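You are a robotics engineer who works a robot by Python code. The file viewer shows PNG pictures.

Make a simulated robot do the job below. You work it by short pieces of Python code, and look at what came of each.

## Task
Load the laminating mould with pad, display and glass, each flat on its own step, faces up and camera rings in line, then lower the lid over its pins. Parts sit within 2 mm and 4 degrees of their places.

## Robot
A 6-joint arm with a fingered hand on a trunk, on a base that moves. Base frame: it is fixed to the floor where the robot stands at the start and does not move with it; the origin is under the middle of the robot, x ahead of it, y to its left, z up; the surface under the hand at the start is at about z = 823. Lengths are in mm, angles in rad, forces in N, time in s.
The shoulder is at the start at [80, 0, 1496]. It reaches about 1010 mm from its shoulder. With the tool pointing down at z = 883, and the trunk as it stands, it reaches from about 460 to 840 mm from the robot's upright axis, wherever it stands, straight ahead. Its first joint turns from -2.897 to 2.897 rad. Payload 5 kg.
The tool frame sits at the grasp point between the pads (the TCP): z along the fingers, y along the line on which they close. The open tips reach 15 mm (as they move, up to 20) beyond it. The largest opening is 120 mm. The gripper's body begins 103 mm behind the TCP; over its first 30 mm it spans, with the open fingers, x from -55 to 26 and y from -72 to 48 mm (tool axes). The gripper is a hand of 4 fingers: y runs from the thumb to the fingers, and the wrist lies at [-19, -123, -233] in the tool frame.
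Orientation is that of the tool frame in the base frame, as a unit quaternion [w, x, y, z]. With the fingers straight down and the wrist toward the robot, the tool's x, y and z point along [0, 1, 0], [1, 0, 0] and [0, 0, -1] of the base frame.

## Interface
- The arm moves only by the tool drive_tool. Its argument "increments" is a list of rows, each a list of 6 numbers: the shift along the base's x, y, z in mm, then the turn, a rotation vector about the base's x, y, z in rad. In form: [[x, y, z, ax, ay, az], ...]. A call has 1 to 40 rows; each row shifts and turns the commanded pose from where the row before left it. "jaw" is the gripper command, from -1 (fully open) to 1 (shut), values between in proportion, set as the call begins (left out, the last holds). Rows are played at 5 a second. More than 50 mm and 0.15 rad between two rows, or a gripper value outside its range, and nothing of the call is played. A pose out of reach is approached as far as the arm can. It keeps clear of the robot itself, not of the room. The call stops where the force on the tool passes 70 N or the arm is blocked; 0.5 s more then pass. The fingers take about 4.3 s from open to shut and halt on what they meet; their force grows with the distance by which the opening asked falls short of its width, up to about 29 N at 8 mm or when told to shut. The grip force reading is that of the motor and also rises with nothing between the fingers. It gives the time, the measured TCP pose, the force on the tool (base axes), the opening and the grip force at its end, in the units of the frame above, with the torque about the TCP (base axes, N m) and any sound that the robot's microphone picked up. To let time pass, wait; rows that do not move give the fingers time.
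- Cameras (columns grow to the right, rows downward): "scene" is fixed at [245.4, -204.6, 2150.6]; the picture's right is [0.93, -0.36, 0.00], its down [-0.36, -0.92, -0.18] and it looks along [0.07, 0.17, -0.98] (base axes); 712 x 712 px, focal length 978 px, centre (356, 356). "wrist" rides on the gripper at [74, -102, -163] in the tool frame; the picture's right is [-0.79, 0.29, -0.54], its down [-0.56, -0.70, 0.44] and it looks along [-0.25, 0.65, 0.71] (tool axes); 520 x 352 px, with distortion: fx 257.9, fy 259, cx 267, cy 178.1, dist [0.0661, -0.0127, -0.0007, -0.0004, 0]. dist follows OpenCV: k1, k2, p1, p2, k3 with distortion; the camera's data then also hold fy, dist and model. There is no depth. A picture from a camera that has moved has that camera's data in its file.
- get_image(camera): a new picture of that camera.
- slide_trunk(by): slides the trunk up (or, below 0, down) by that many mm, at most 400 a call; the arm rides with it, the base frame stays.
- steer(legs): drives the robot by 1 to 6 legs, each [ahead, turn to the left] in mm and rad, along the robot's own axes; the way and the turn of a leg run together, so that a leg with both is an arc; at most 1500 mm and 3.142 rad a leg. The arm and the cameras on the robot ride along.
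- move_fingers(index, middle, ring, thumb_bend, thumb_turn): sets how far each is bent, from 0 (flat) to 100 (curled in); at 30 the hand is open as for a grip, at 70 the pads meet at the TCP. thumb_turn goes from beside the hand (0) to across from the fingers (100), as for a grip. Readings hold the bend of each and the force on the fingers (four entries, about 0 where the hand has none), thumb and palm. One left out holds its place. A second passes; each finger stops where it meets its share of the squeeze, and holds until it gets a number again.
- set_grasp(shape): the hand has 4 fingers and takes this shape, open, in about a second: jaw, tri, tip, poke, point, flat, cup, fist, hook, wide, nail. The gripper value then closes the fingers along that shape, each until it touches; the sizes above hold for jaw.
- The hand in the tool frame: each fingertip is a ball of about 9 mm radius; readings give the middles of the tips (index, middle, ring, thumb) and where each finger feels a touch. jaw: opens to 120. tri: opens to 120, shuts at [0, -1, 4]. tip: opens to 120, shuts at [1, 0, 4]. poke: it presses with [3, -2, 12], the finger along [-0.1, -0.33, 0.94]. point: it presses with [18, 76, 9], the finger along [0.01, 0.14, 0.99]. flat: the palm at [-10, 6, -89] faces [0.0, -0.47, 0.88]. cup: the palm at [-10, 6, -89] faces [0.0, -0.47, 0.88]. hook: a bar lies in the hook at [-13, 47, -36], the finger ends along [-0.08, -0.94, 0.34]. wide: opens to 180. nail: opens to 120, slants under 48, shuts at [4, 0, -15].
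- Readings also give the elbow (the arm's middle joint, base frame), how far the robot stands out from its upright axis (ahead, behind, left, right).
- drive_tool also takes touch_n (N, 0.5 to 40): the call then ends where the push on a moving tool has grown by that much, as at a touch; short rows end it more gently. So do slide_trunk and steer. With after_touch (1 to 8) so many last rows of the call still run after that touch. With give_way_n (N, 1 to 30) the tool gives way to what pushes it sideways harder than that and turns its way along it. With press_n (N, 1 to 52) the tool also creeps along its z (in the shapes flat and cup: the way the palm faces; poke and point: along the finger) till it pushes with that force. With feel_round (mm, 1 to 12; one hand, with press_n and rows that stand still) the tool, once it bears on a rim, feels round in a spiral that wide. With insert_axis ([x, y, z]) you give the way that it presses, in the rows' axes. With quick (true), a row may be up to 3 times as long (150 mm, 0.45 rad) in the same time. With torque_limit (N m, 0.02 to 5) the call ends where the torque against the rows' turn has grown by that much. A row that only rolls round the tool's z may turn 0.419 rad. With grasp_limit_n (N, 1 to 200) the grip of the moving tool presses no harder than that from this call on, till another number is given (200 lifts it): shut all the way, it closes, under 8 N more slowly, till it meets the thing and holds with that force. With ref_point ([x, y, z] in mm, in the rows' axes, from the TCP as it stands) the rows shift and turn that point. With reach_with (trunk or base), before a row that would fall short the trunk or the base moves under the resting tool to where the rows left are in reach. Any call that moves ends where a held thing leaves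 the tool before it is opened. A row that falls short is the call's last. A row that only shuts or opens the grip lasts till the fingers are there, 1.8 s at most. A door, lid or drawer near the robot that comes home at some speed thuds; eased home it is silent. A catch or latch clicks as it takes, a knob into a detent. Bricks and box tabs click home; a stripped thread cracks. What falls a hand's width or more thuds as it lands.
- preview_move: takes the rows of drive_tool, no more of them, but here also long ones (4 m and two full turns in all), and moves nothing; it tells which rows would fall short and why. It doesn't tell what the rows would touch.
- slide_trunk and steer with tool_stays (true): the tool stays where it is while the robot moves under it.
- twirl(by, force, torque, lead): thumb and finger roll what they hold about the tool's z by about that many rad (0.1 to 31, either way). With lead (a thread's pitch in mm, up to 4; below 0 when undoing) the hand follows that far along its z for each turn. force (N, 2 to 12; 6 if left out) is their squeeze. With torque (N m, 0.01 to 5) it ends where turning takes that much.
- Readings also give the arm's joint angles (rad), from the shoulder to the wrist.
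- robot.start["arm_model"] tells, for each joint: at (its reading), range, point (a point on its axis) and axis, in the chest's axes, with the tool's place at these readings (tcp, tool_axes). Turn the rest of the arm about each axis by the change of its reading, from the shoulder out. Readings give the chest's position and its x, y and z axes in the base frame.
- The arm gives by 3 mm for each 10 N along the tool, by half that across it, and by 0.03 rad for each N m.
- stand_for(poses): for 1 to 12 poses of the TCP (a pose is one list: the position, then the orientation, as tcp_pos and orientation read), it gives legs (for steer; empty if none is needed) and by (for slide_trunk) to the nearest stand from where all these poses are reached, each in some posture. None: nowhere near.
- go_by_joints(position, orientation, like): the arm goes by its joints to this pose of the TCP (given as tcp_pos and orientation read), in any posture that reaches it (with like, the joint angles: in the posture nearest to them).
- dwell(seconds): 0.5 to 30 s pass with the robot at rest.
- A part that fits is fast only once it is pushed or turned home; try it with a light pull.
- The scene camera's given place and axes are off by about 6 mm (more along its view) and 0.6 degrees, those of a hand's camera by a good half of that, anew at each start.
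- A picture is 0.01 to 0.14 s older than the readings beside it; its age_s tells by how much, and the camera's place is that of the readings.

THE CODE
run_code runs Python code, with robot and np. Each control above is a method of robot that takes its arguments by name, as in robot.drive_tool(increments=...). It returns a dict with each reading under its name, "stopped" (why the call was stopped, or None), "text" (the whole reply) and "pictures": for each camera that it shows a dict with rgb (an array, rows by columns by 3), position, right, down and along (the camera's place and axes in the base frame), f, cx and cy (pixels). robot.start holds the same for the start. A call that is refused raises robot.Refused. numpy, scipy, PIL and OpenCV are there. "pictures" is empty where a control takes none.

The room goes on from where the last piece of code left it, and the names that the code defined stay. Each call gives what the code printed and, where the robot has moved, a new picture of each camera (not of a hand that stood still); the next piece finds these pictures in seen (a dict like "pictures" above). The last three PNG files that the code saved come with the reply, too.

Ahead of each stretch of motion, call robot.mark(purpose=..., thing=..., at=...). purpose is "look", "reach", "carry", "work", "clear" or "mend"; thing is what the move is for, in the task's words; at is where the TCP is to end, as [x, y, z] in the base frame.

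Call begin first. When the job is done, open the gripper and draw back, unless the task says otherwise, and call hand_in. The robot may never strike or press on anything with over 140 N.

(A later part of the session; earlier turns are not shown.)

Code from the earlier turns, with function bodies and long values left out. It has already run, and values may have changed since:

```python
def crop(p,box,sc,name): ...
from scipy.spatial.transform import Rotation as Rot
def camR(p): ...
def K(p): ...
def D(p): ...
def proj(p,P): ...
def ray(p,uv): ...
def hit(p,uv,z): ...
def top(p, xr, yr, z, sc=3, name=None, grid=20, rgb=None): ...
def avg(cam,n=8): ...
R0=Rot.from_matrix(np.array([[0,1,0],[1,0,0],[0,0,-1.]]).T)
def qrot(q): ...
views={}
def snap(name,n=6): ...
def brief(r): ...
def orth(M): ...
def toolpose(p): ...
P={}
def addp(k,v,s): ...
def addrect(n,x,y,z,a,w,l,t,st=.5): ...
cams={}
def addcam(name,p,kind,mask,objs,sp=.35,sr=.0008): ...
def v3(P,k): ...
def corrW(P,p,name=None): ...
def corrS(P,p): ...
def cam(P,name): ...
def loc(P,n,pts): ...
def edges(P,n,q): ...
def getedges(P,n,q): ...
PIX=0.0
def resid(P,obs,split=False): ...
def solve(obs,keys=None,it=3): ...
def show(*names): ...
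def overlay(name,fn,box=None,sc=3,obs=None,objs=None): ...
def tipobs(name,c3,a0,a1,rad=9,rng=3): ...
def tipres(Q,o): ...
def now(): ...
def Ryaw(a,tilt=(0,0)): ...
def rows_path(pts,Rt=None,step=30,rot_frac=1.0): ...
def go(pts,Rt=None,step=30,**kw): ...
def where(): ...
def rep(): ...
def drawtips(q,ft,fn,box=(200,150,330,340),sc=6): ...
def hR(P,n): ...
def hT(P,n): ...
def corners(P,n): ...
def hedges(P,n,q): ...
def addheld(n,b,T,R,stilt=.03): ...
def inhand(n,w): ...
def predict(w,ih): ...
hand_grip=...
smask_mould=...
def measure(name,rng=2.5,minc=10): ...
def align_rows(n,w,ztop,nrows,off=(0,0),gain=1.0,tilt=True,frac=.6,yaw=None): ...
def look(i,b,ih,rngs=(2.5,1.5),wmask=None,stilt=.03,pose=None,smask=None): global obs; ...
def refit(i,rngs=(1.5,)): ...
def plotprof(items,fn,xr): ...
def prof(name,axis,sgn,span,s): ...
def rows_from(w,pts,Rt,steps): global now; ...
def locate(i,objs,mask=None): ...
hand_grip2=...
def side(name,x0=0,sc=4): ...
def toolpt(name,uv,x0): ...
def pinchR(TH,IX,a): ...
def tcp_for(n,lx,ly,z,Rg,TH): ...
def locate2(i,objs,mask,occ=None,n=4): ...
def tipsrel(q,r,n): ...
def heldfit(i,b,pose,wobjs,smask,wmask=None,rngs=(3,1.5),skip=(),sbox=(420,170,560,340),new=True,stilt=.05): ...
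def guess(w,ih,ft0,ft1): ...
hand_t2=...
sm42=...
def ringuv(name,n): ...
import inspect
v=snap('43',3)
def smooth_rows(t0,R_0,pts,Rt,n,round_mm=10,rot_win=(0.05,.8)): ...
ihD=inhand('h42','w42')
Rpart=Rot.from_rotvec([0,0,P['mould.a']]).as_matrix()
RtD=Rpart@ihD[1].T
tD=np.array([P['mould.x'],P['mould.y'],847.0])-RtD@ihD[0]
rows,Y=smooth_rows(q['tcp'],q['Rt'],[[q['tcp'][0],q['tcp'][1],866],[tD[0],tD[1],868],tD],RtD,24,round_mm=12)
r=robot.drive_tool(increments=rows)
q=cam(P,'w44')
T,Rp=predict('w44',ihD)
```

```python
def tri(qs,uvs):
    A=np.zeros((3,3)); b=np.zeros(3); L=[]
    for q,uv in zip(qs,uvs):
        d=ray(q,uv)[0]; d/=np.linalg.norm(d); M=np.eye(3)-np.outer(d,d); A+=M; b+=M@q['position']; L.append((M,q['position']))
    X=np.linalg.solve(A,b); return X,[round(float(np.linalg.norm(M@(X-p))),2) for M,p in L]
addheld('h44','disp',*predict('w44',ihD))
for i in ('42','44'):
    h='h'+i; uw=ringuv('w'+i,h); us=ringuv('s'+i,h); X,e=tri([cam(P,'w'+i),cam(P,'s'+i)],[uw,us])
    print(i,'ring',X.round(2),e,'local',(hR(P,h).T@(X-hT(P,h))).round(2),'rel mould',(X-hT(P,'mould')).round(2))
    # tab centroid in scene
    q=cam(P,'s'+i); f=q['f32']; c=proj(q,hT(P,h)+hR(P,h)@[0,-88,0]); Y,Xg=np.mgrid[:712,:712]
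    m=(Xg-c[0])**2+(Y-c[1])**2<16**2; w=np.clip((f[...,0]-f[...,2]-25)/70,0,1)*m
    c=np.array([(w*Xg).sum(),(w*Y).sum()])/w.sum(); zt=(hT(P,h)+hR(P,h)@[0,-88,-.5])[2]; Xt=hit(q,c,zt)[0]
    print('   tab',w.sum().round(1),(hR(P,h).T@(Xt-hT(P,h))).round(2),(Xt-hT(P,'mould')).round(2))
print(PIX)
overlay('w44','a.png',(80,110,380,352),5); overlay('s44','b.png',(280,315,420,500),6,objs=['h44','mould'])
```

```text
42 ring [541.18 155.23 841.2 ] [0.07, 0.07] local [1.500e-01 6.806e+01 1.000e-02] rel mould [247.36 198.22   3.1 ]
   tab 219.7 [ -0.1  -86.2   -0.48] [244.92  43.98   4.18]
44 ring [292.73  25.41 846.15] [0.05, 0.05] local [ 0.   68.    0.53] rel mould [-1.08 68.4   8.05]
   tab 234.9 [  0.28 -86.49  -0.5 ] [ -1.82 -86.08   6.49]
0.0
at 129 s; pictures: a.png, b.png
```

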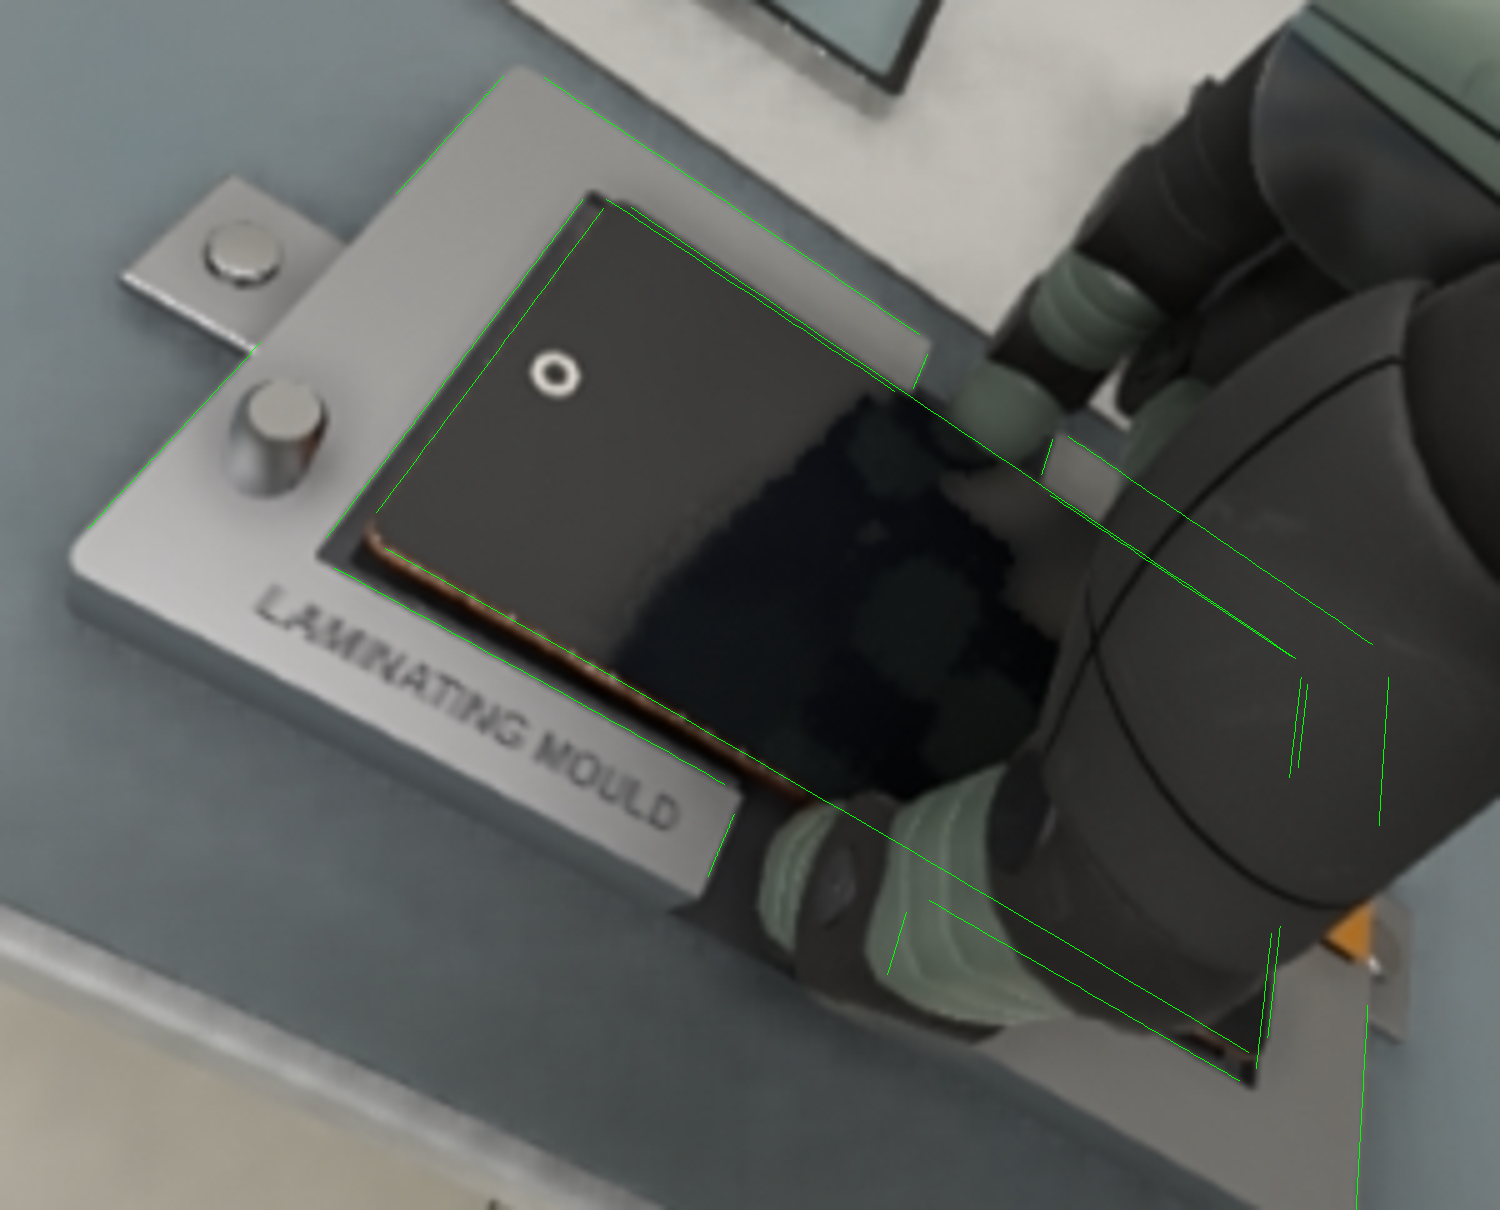

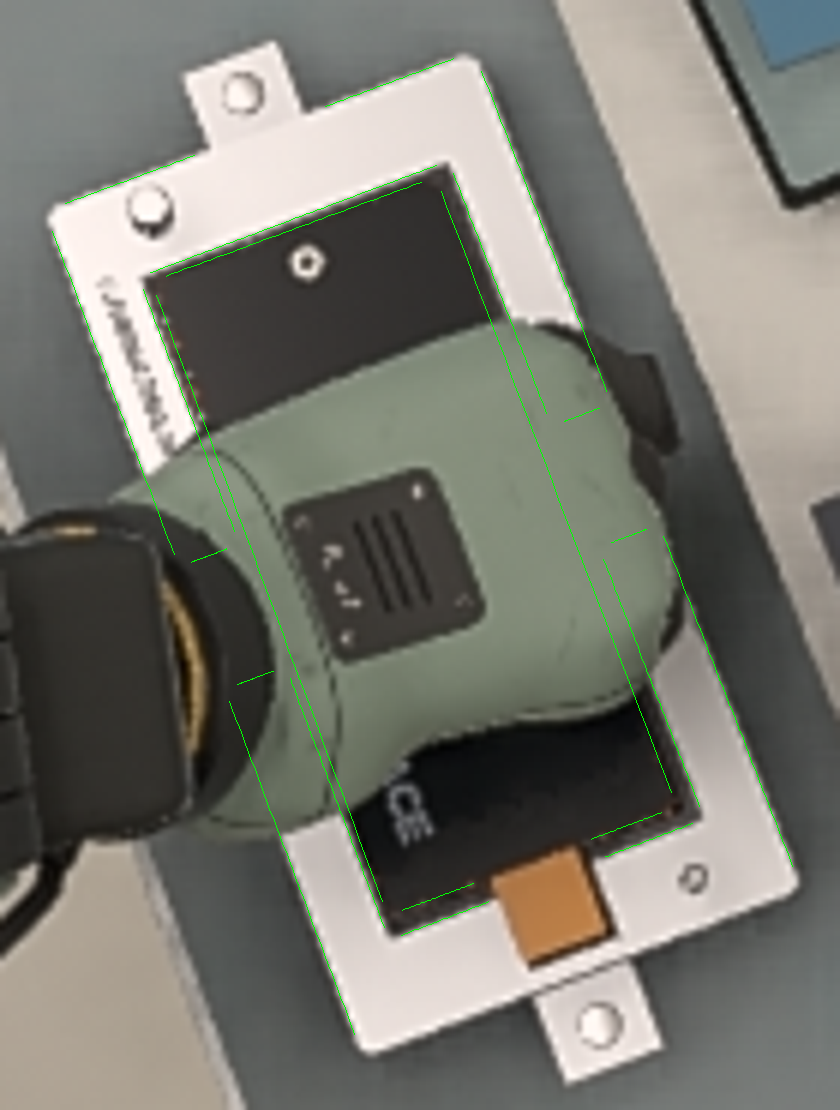

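```python
def dispcheck(i,ih=None):
    i=str(i); h='h'+i; v=snap(i,4)
    addcam('w'+i,v['W'],'W',hand_grip2,['mould'],sp=.6,sr=.001); cams['w'+i]['occ']=[h]; addheld(h,'disp',*predict('w'+i,ihD))
    addcam('s'+i,v['S'],'S',smask_mould,[h])
    for rng in (3,1.5):
        o=measure('w'+i,rng); solve(o,[k for k in P if k.startswith('w'+i+'.')],2); addheld(h,'disp',*predict('w'+i,ihD))
    q=cam(P,'w'+i); print('tcp',q['tcp'].round(2),'pred rel',(hT(P,h)-hT(P,'mould')).round(2),Rot.from_matrix(hR(P,h)).as_rotvec().round(4))
    uw=ringuv('w'+i,h); us=ringuv('s'+i,h); X,e=tri([cam(P,'w'+i),cam(P,'s'+i)],[uw,us])
    print('ring',uw.round(2),e,'local',(hR(P,h).T@(X-hT(P,h))).round(2),'rel mould',(X-hT(P,'mould')).round(2))
    q=cam(P,'s'+i); f=q['f32']; c=proj(q,hT(P,h)+hR(P,h)@[0,-88,0]); Y,Xg=np.mgrid[:712,:712]
    m=(Xg-c[0])**2+(Y-c[1])**2<16**2; w=np.clip((f[...,0]-f[...,2]-25)/70,0,1)*m
    c=np.array([(w*Xg).sum(),(w*Y).sum()])/w.sum(); zt=(hT(P,h)+hR(P,h)@[0,-88,-.5])[2]; Xt=hit(q,c,zt)[0]
    print('tab',w.sum().round(1),(hR(P,h).T@(Xt-hT(P,h))).round(2),(Xt-hT(P,'mould')).round(2))
    overlay('w'+i,'a.png',(80,110,380,352),4,objs=[h,'mould']); overlay('s'+i,'b.png',(280,315,420,500),6,objs=[h])
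np.set_printoptions(suppress=True)
P['h44.a']+=0.001
r=robot.drive_tool(increments=align_rows('h44','w44',839.4,6,frac=.5)); brief(r)
dispcheck(45)
```

```text
shift [ 1.52 -0.38 -5.99] turn [-0.0034 -0.0037  0.004 ]
{'stopped': None, 'time': 130.8, 'tcp_pos': [295.3, -42.8, 842.2], 'orientation': [-0.006, 0.704, 0.71, 0.01], 'wrist_force': [-0.4, -0.1, -0.3], 'ft_torque': [-0.02, 0.0, -0.01], 'width': 65.0, 'gripper_force': 1.9, 'finger forces': [2.4, 0.0, 0.1, 0.1, 2.4, 0.0], 'fingertips': [[-0.3, 40.9, 5.0], [-12.4, -3.7, -61.4], [-32.1, -7.7, -71.0], [0.4, -44.5, 2.4]]}
  > touch: [[-0.3, 34.5, 5.1], -, -, [0.3, -34.9, 3.6]]
  > joints allow a turn about the tool's z of: [2.094, -2.094]
tcp [294.61 -43.12 843.58] pred rel [0.45 0.7  1.24] [-0.0002 -0.0049  0.0021]
ring [190.54 184.35] [0.0, 0.0] local [ 0.1  67.98  0.31] rel mould [ 0.41 68.68  1.55]
tab 231.0 [ -0.36 -86.51  -0.5 ] [  0.28 -85.81   0.76]
at 131 s; pictures: scene, wrist, a.png, b.png
```

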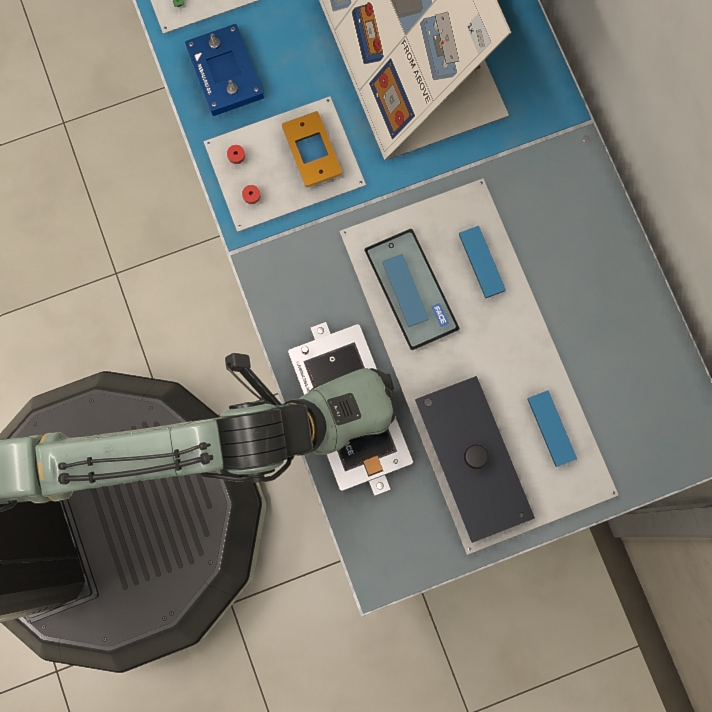

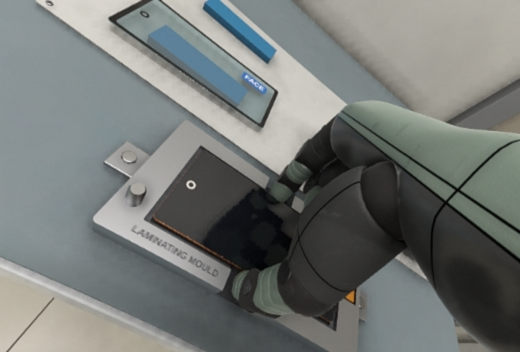

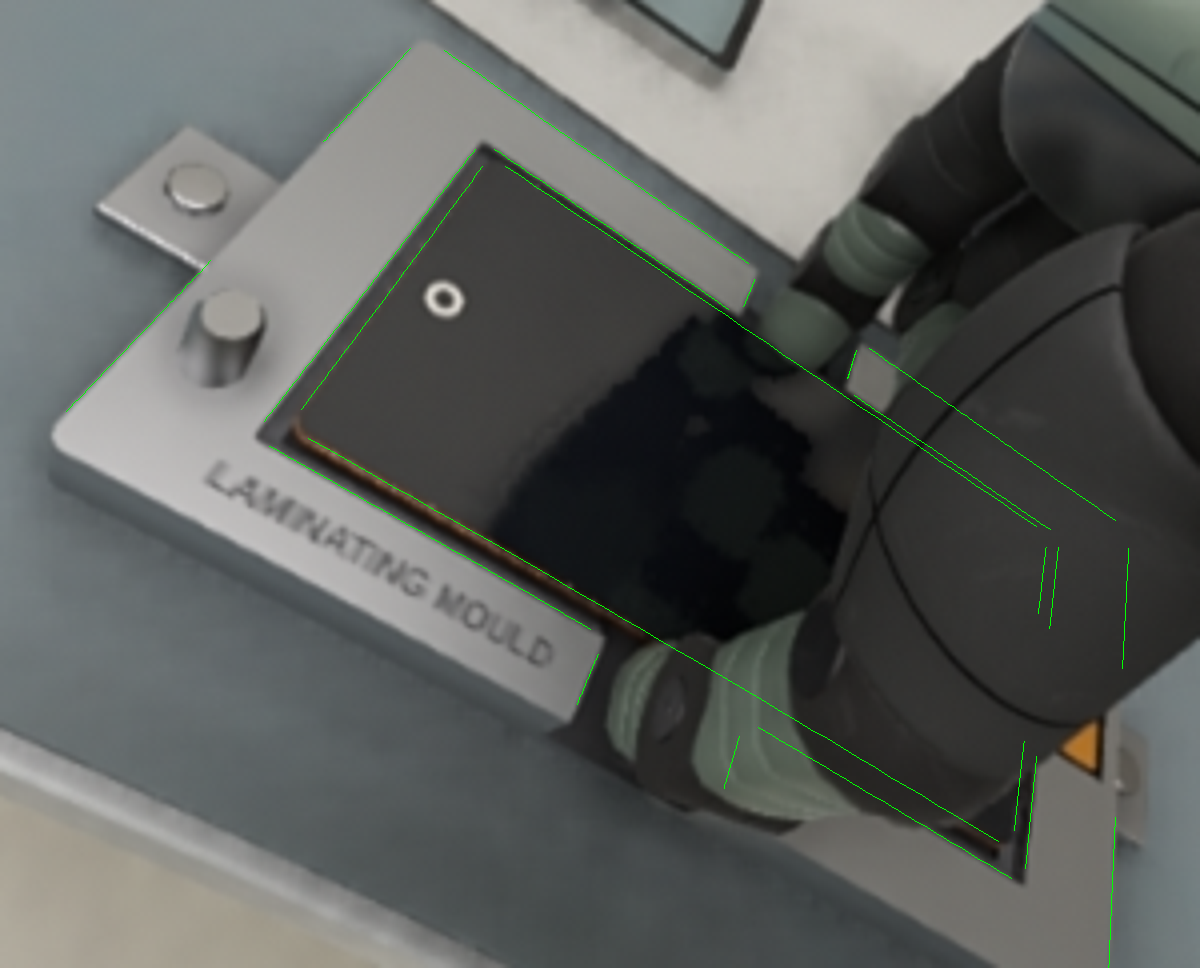

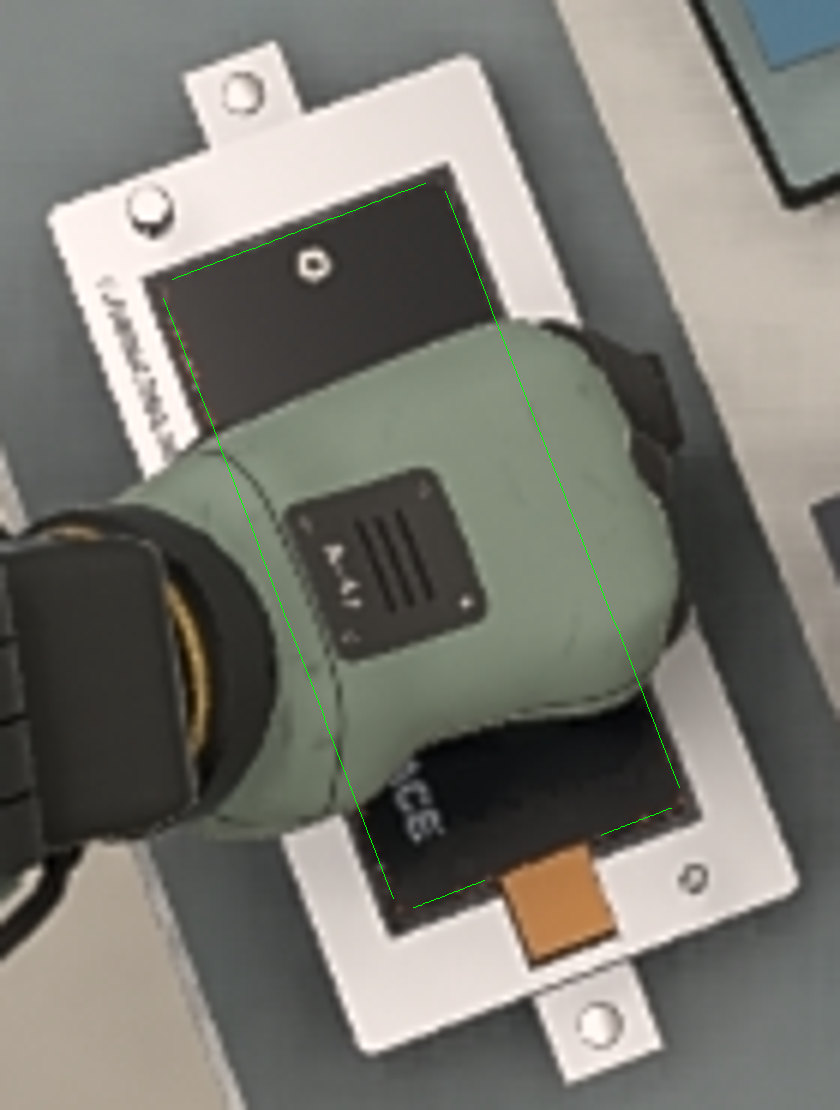

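```python
r=robot.drive_tool(increments=[[-.25,-.28,-.2,0,0,0]]*2); brief(r)
dispcheck(46)
```

```text
{'stopped': None, 'time': 131.3, 'tcp_pos': [294.8, -44.2, 844.9], 'orientation': [-0.006, 0.704, 0.71, 0.01], 'wrist_force': [-0.7, 0.4, -0.5], 'ft_torque': [-0.03, -0.01, -0.02], 'width': 65.0, 'gripper_force': 3.2, 'finger forces': [2.4, 0.1, 0.0, 0.1, 2.4, 0.0], 'fingertips': [[-0.3, 40.9, 5.0], [-12.4, -3.7, -61.4], [-32.1, -7.7, -71.0], [0.4, -44.5, 2.4]]}
  > touch: [[0.6, 33.8, 5.6], -, -, [-0.5, -35.3, 4.4]]
  > joints allow a turn about the tool's z of: [2.094, -2.094]
tcp [294.54 -44.04 843.51] pred rel [ 0.39 -0.22  1.17] [-0.0012 -0.0062  0.0021]
ring [190.55 184.36] [0.04, 0.04] local [ 0.1  68.    0.35] rel mould [ 0.34 67.78  1.44]
tab 229.1 [ -0.31 -86.4   -0.5 ] [  0.26 -86.62   0.78]
at 131 s; pictures: scene, wrist, a.png, b.png
```

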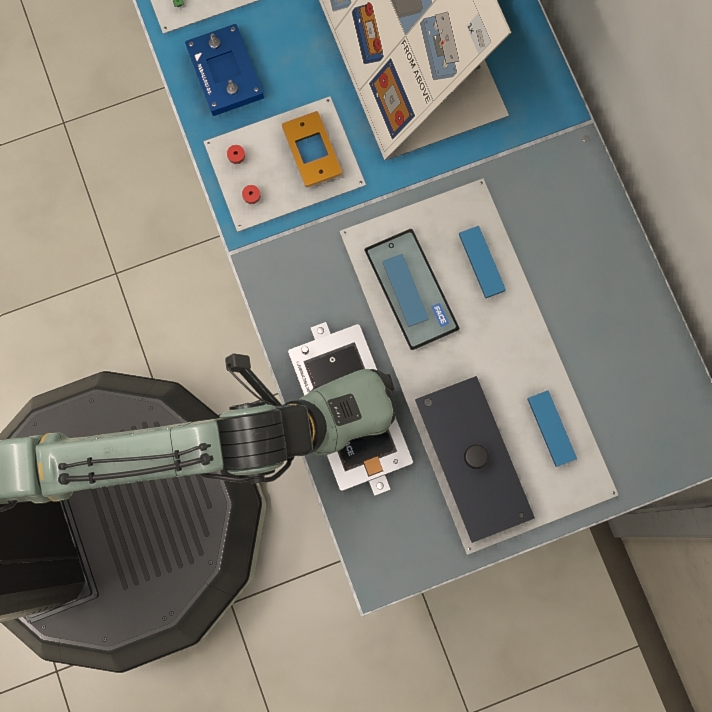

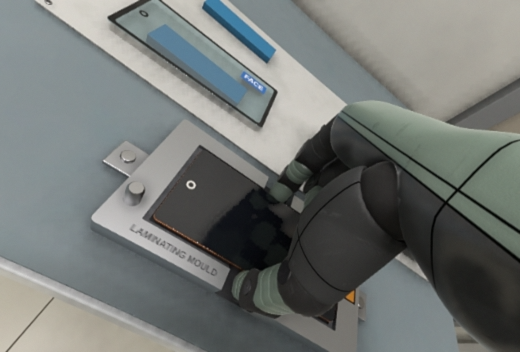

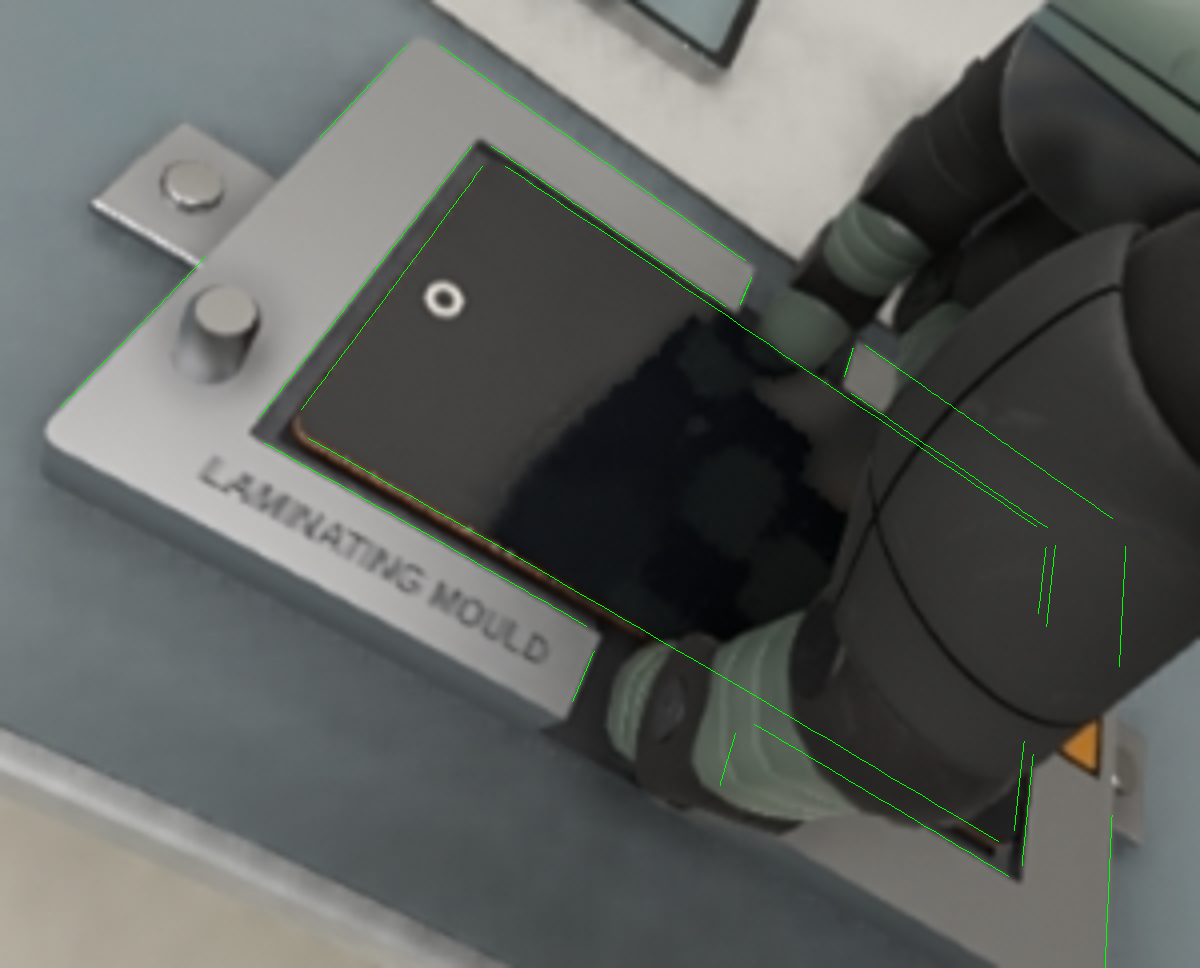

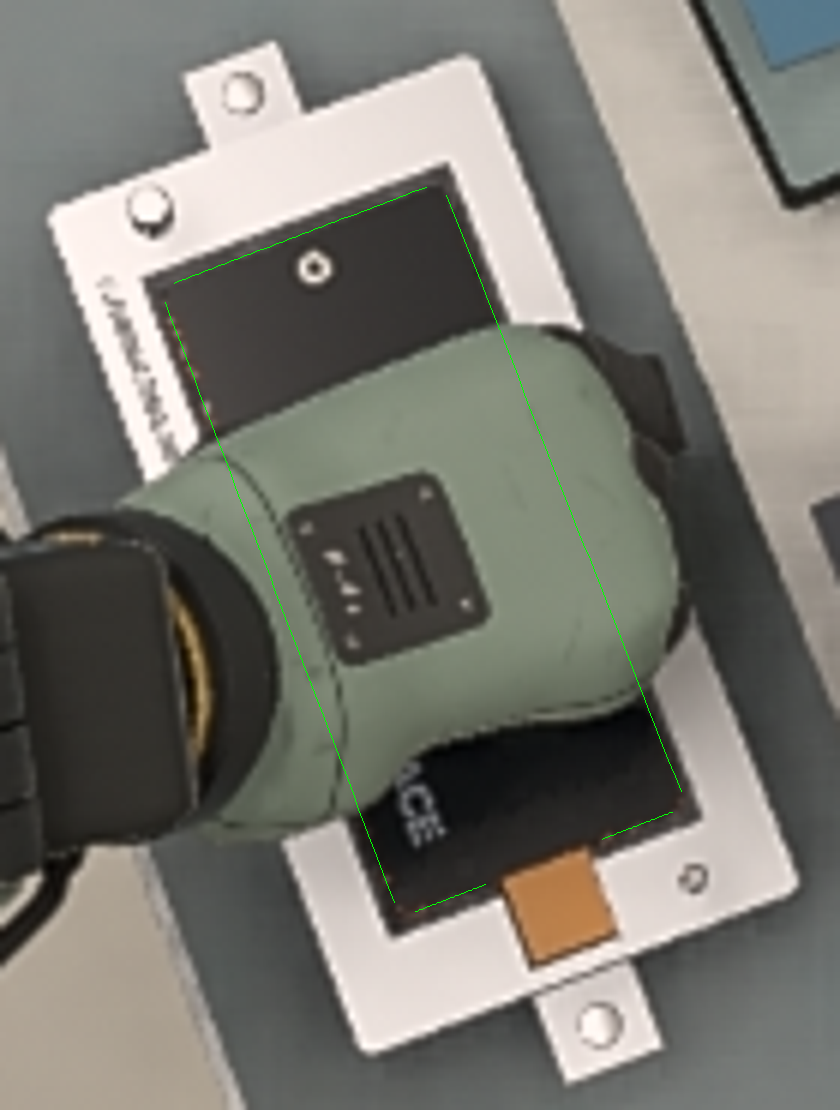

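```python
r=robot.drive_tool(increments=[[-.22,.05,-.2,0,0,0]]*2); brief(r)
dispcheck(47)
```

```text
{'stopped': None, 'time': 131.8, 'tcp_pos': [294.6, -44.2, 844.7], 'orientation': [-0.006, 0.704, 0.71, 0.009], 'wrist_force': [0.2, -0.5, 0.1], 'ft_torque': [0.01, 0.02, -0.02], 'width': 65.0, 'gripper_force': 2.7, 'finger forces': [2.4, 0.0, 0.0, 0.0, 2.4, 0.0], 'fingertips': [[-0.3, 40.9, 5.0], [-12.4, -3.7, -61.4], [-32.1, -7.7, -71.0], [0.4, -44.5, 2.4]]}
  > touch: [[0.4, 33.1, 4.5], -, -, [-0.4, -34.6, 3.4]]
  > joints allow a turn about the tool's z of: [2.094, -2.094]
tcp [294.35 -44.05 843.37] pred rel [ 0.2  -0.24  1.03] [-0.0017 -0.0055  0.0017]
ring [190.55 184.36] [0.06, 0.06] local [ 0.18 67.91  0.16] rel mould [ 0.26 67.67  1.08]
tab 229.3 [ -0.26 -86.45  -0.5 ] [  0.09 -86.69   0.68]
at 132 s; pictures: scene, wrist, a.png, b.png
```

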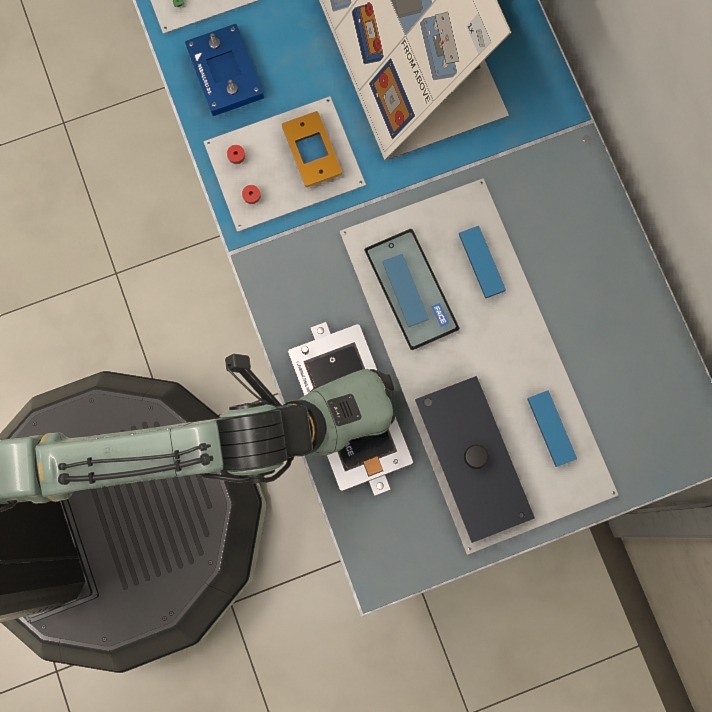

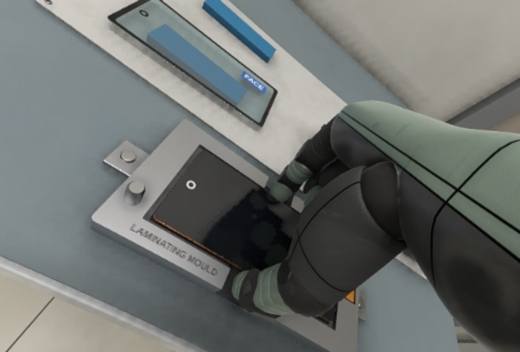

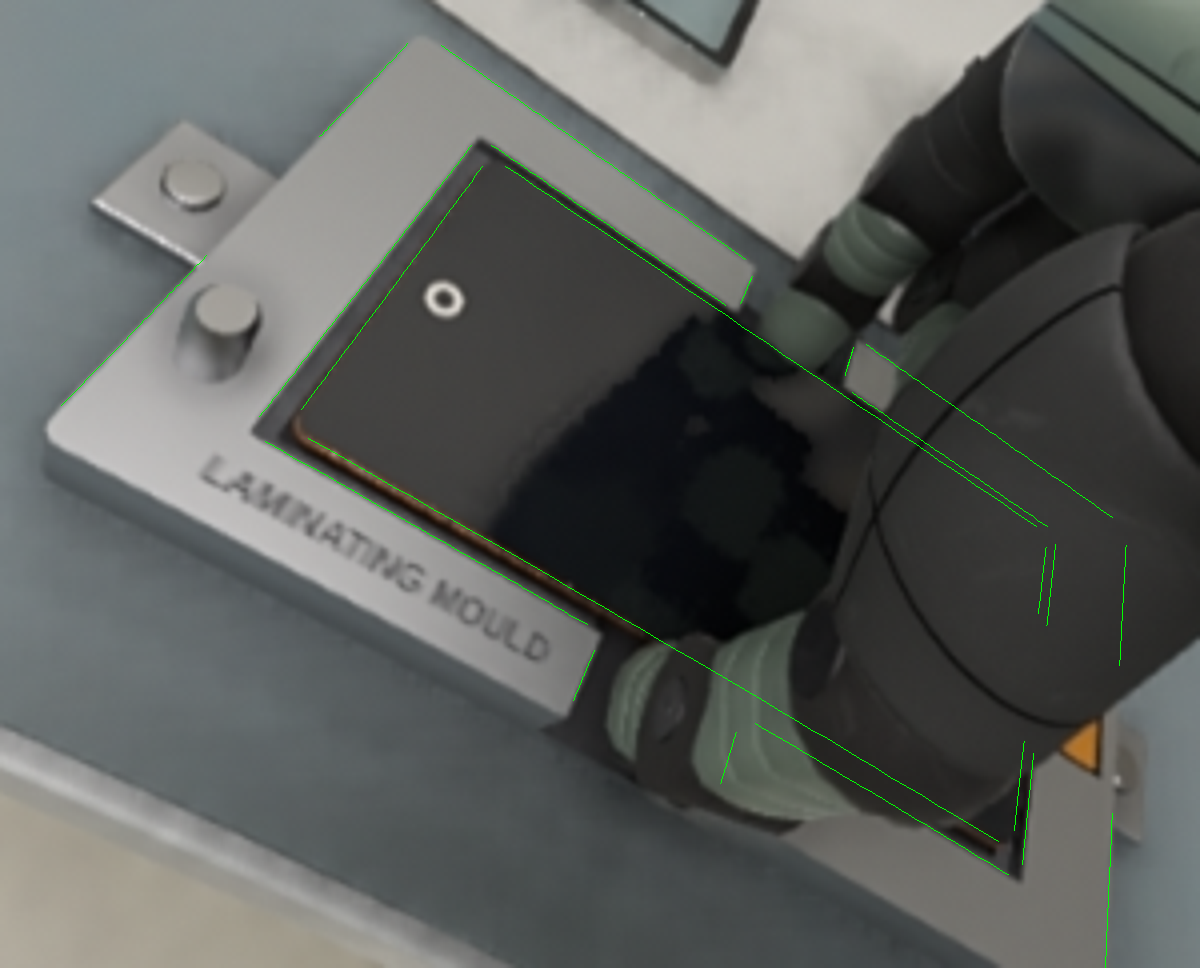

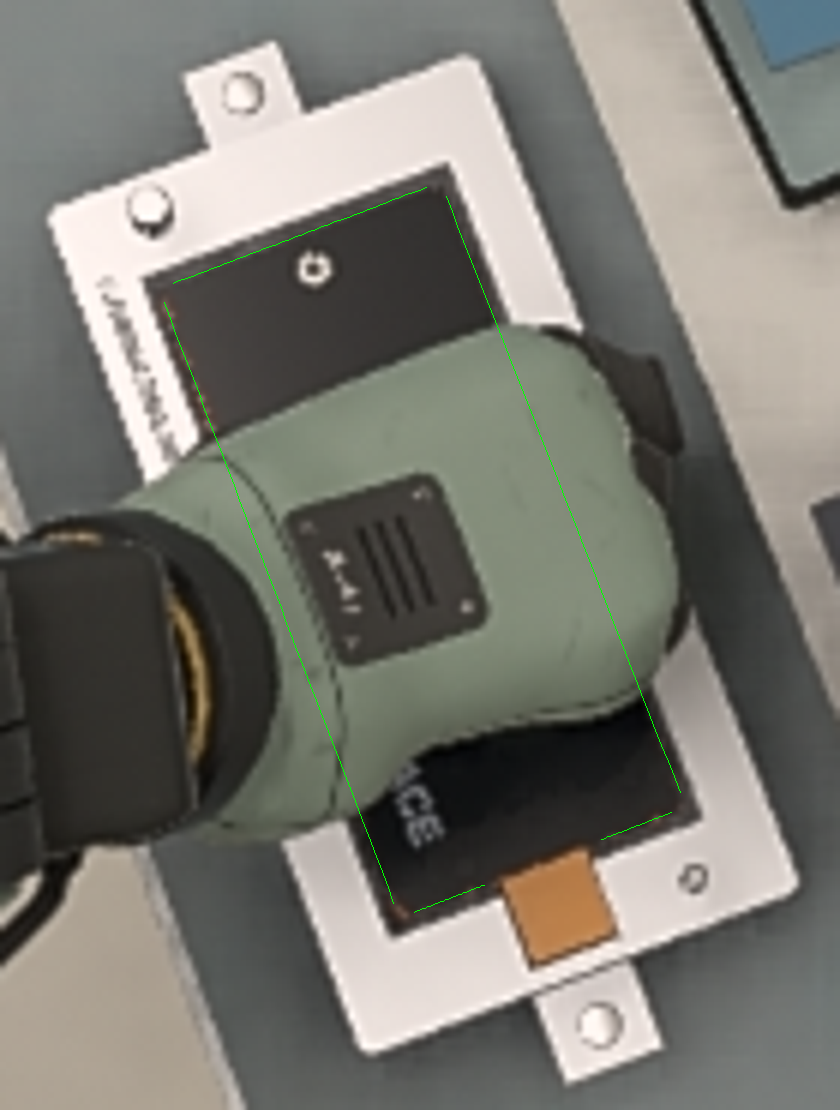

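```python
robot.mark(purpose='clear',thing='display',at=[294.2,-44.0,843.3])
r=robot.drive_tool(increments=[[0,0,0,0,0,0]]*2,jaw=-0.24); brief(r)
v=snap('48',6)
crop(v['W'],(80,110,380,352),4,'a.png'); crop(v['S'],(280,315,420,500),6,'b.png')
```

```text
{'stopped': None, 'time': 133.3, 'tcp_pos': [292.9, -42.6, 844.0], 'orientation': [-0.005, 0.704, 0.71, 0.011], 'wrist_force': [0.7, 0.5, 0.5], 'ft_torque': [-0.03, -0.01, -0.03], 'width': 73.7, 'gripper_force': 0.0, 'finger forces': [0.1, 0.0, 0.1, 0.0, 0.0, 0.0], 'fingertips': [[0.8, 45.8, 4.1], [-12.0, -3.8, -56.3], [-32.6, -7.8, -65.8], [0.4, -47.2, 3.3]]}
  > mean force: [-0.32, -0.12, -0.32]
  > joints allow a turn about the tool's z of: [2.094, -2.094]
at 133 s; pictures: scene, wrist, a.png, b.png
```

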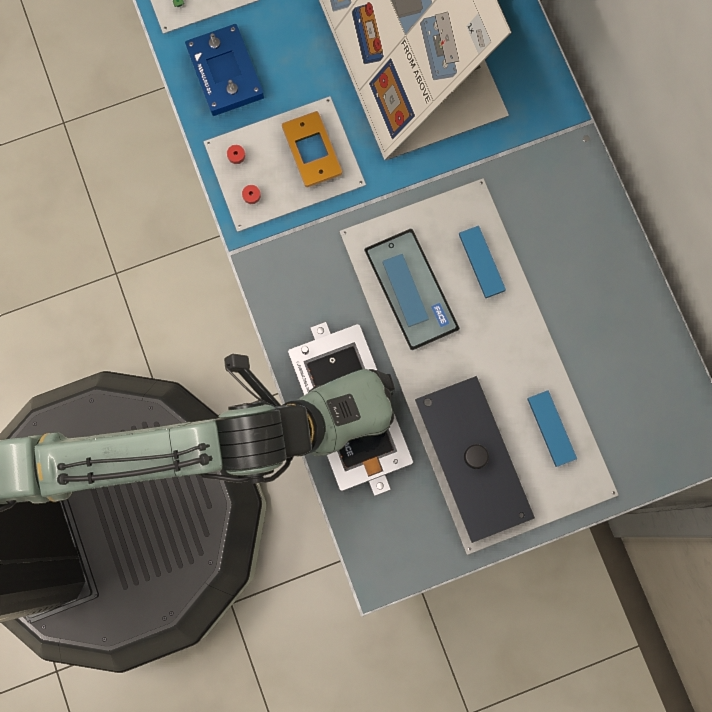

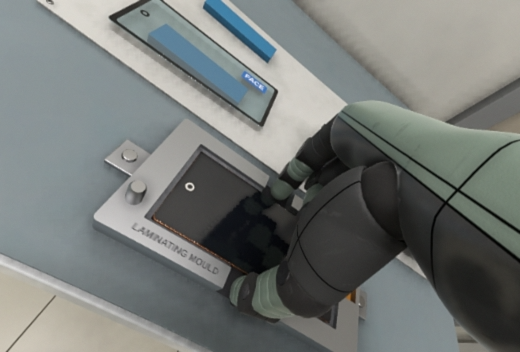

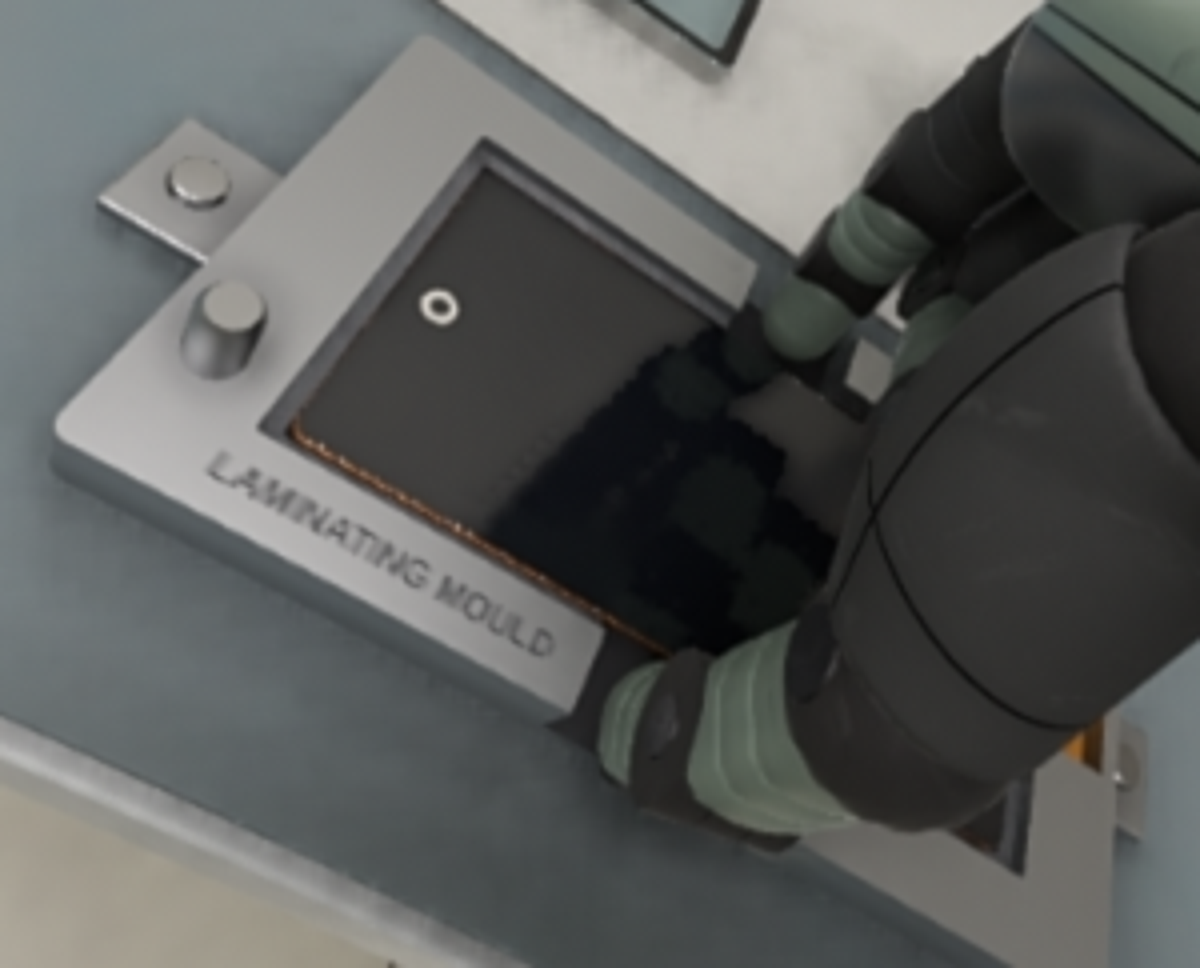

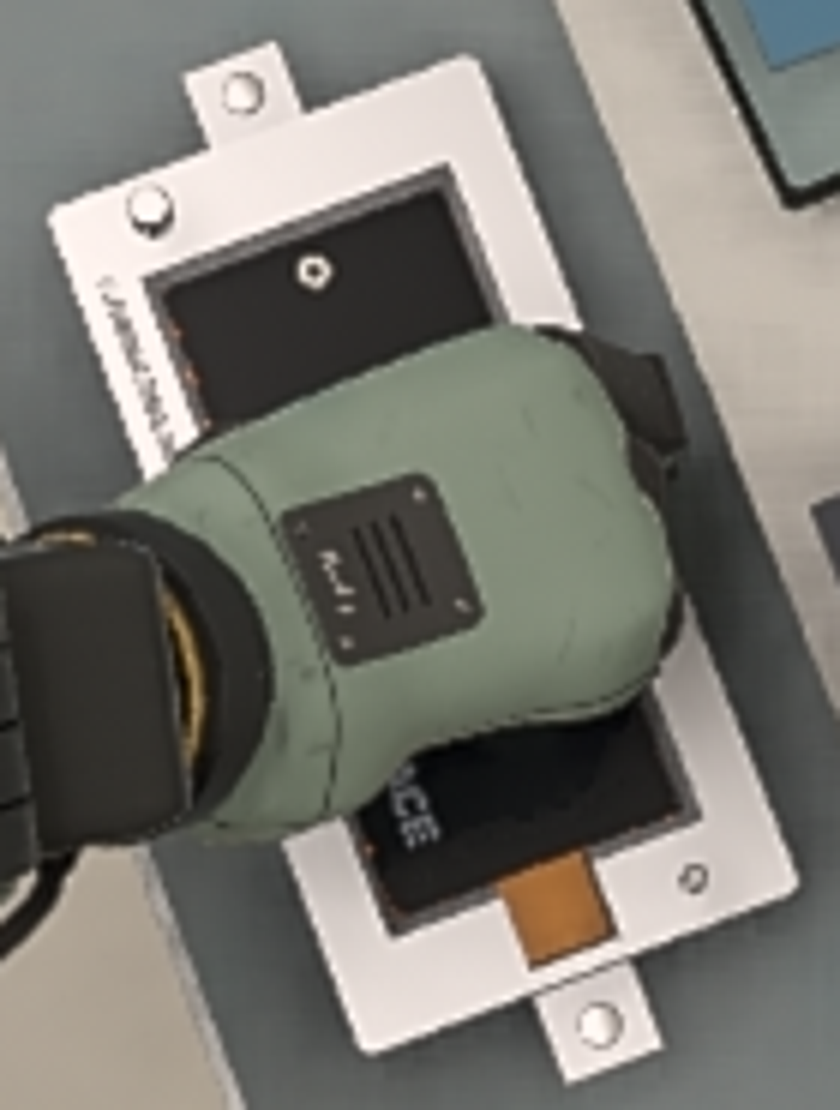

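```python
def restcheck(i,mask,new=True,b='disp'):
    i=str(i); h='h'+i; v=snap(i,6) if new else views[i]
    addcam('w'+i,v['W'],'W',mask,['mould'],sp=.6,sr=.001); cams['w'+i]['occ']=[]
    addheld(h,b,hT(P,'mould')+[0,0,-3.5],Rot.from_rotvec([0,0,P['mould.a']]).as_matrix())
    addcam('s'+i,v['S'],'S',smask_mould,[h])
    for rng in (3,1.5):
        o=measure('w'+i,rng); solve(o,[k for k in P if k.startswith('w'+i+'.')],2)
    q=cam(P,'w'+i); print('tcp',q['tcp'].round(2),Rot.from_matrix(q['Rt']@R0.as_matrix().T).as_rotvec().round(4))
    uw=ringuv('w'+i,h); us=ringuv('s'+i,h); X,e=tri([cam(P,'w'+i),cam(P,'s'+i)],[uw,us])
    print('ring',uw.round(2),e,'rel mould',(X-hT(P,'mould')).round(2))
    return q
q=restcheck(48,hand_t2,new=False)
# orange edge line in wrist
f=q['f32']; red=f[...,0]-f[...,2]
for u in range(158,245,8):
    c=proj(q,hT(P,'mould')+np.stack([np.full(200,-34.3),np.linspace(80,-20,200),np.full(200,-2)],1)); vv=np.interp(u,c[:,0],c[:,1]); a=int(vv)-4
    s=np.clip(red[a:a+9,u]-10,0,None); 
    if s.sum()>0:
        vc=(s*np.arange(a,a+9)).sum()/s.sum(); print(u,round(vc,2),[(hit(q,[u,vc],z)[0]-hT(P,'mould')).round(2)[:2] for z in (834.2,835.2)])
top(q,(250,340),(-60,45),834.2,10,'a.png',10)
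top(cam(P,'s48'),(240,350),(-150,60),834.2,6,'b.png',10)
crop(q,(140,135,270,285),9,'c.png')
```

```text
tcp [293.47 -43.69 843.22] [ 0.023  -0.0056  0.0086]
ring [189.31 186.22] [0.02, 0.02] rel mould [ 0.24 68.02 -3.48]
158 221.13 [array([-33.84,  71.59]), array([-34.26,  71.57])]
166 225.88 [array([-33.96,  65.75]), array([-34.38,  65.77])]
174 230.45 [array([-33.97,  59.87]), array([-34.39,  59.93])]
182 234.98 [array([-33.95,  53.9 ]), array([-34.37,  53.99])]
190 239.56 [array([-33.95,  47.8 ]), array([-34.36,  47.92])]
198 244.34 [array([-34.06,  41.52]), array([-34.47,  41.68])]
206 249.31 [array([-34.27,  35.08]), array([-34.68,  35.28])]
214 253.65 [array([-34.09,  28.72]), array([-34.51,  28.96])]
222 258.46 [array([-34.2 ,  22.11]), array([-34.61,  22.38])]
230 263.46 [array([-34.41,  15.33]), array([-34.82,  15.64])]
238 268.18 [array([-34.43,   8.53]), array([-34.85,   8.88])]
at 133 s; pictures: a.png, b.png, c.png
```

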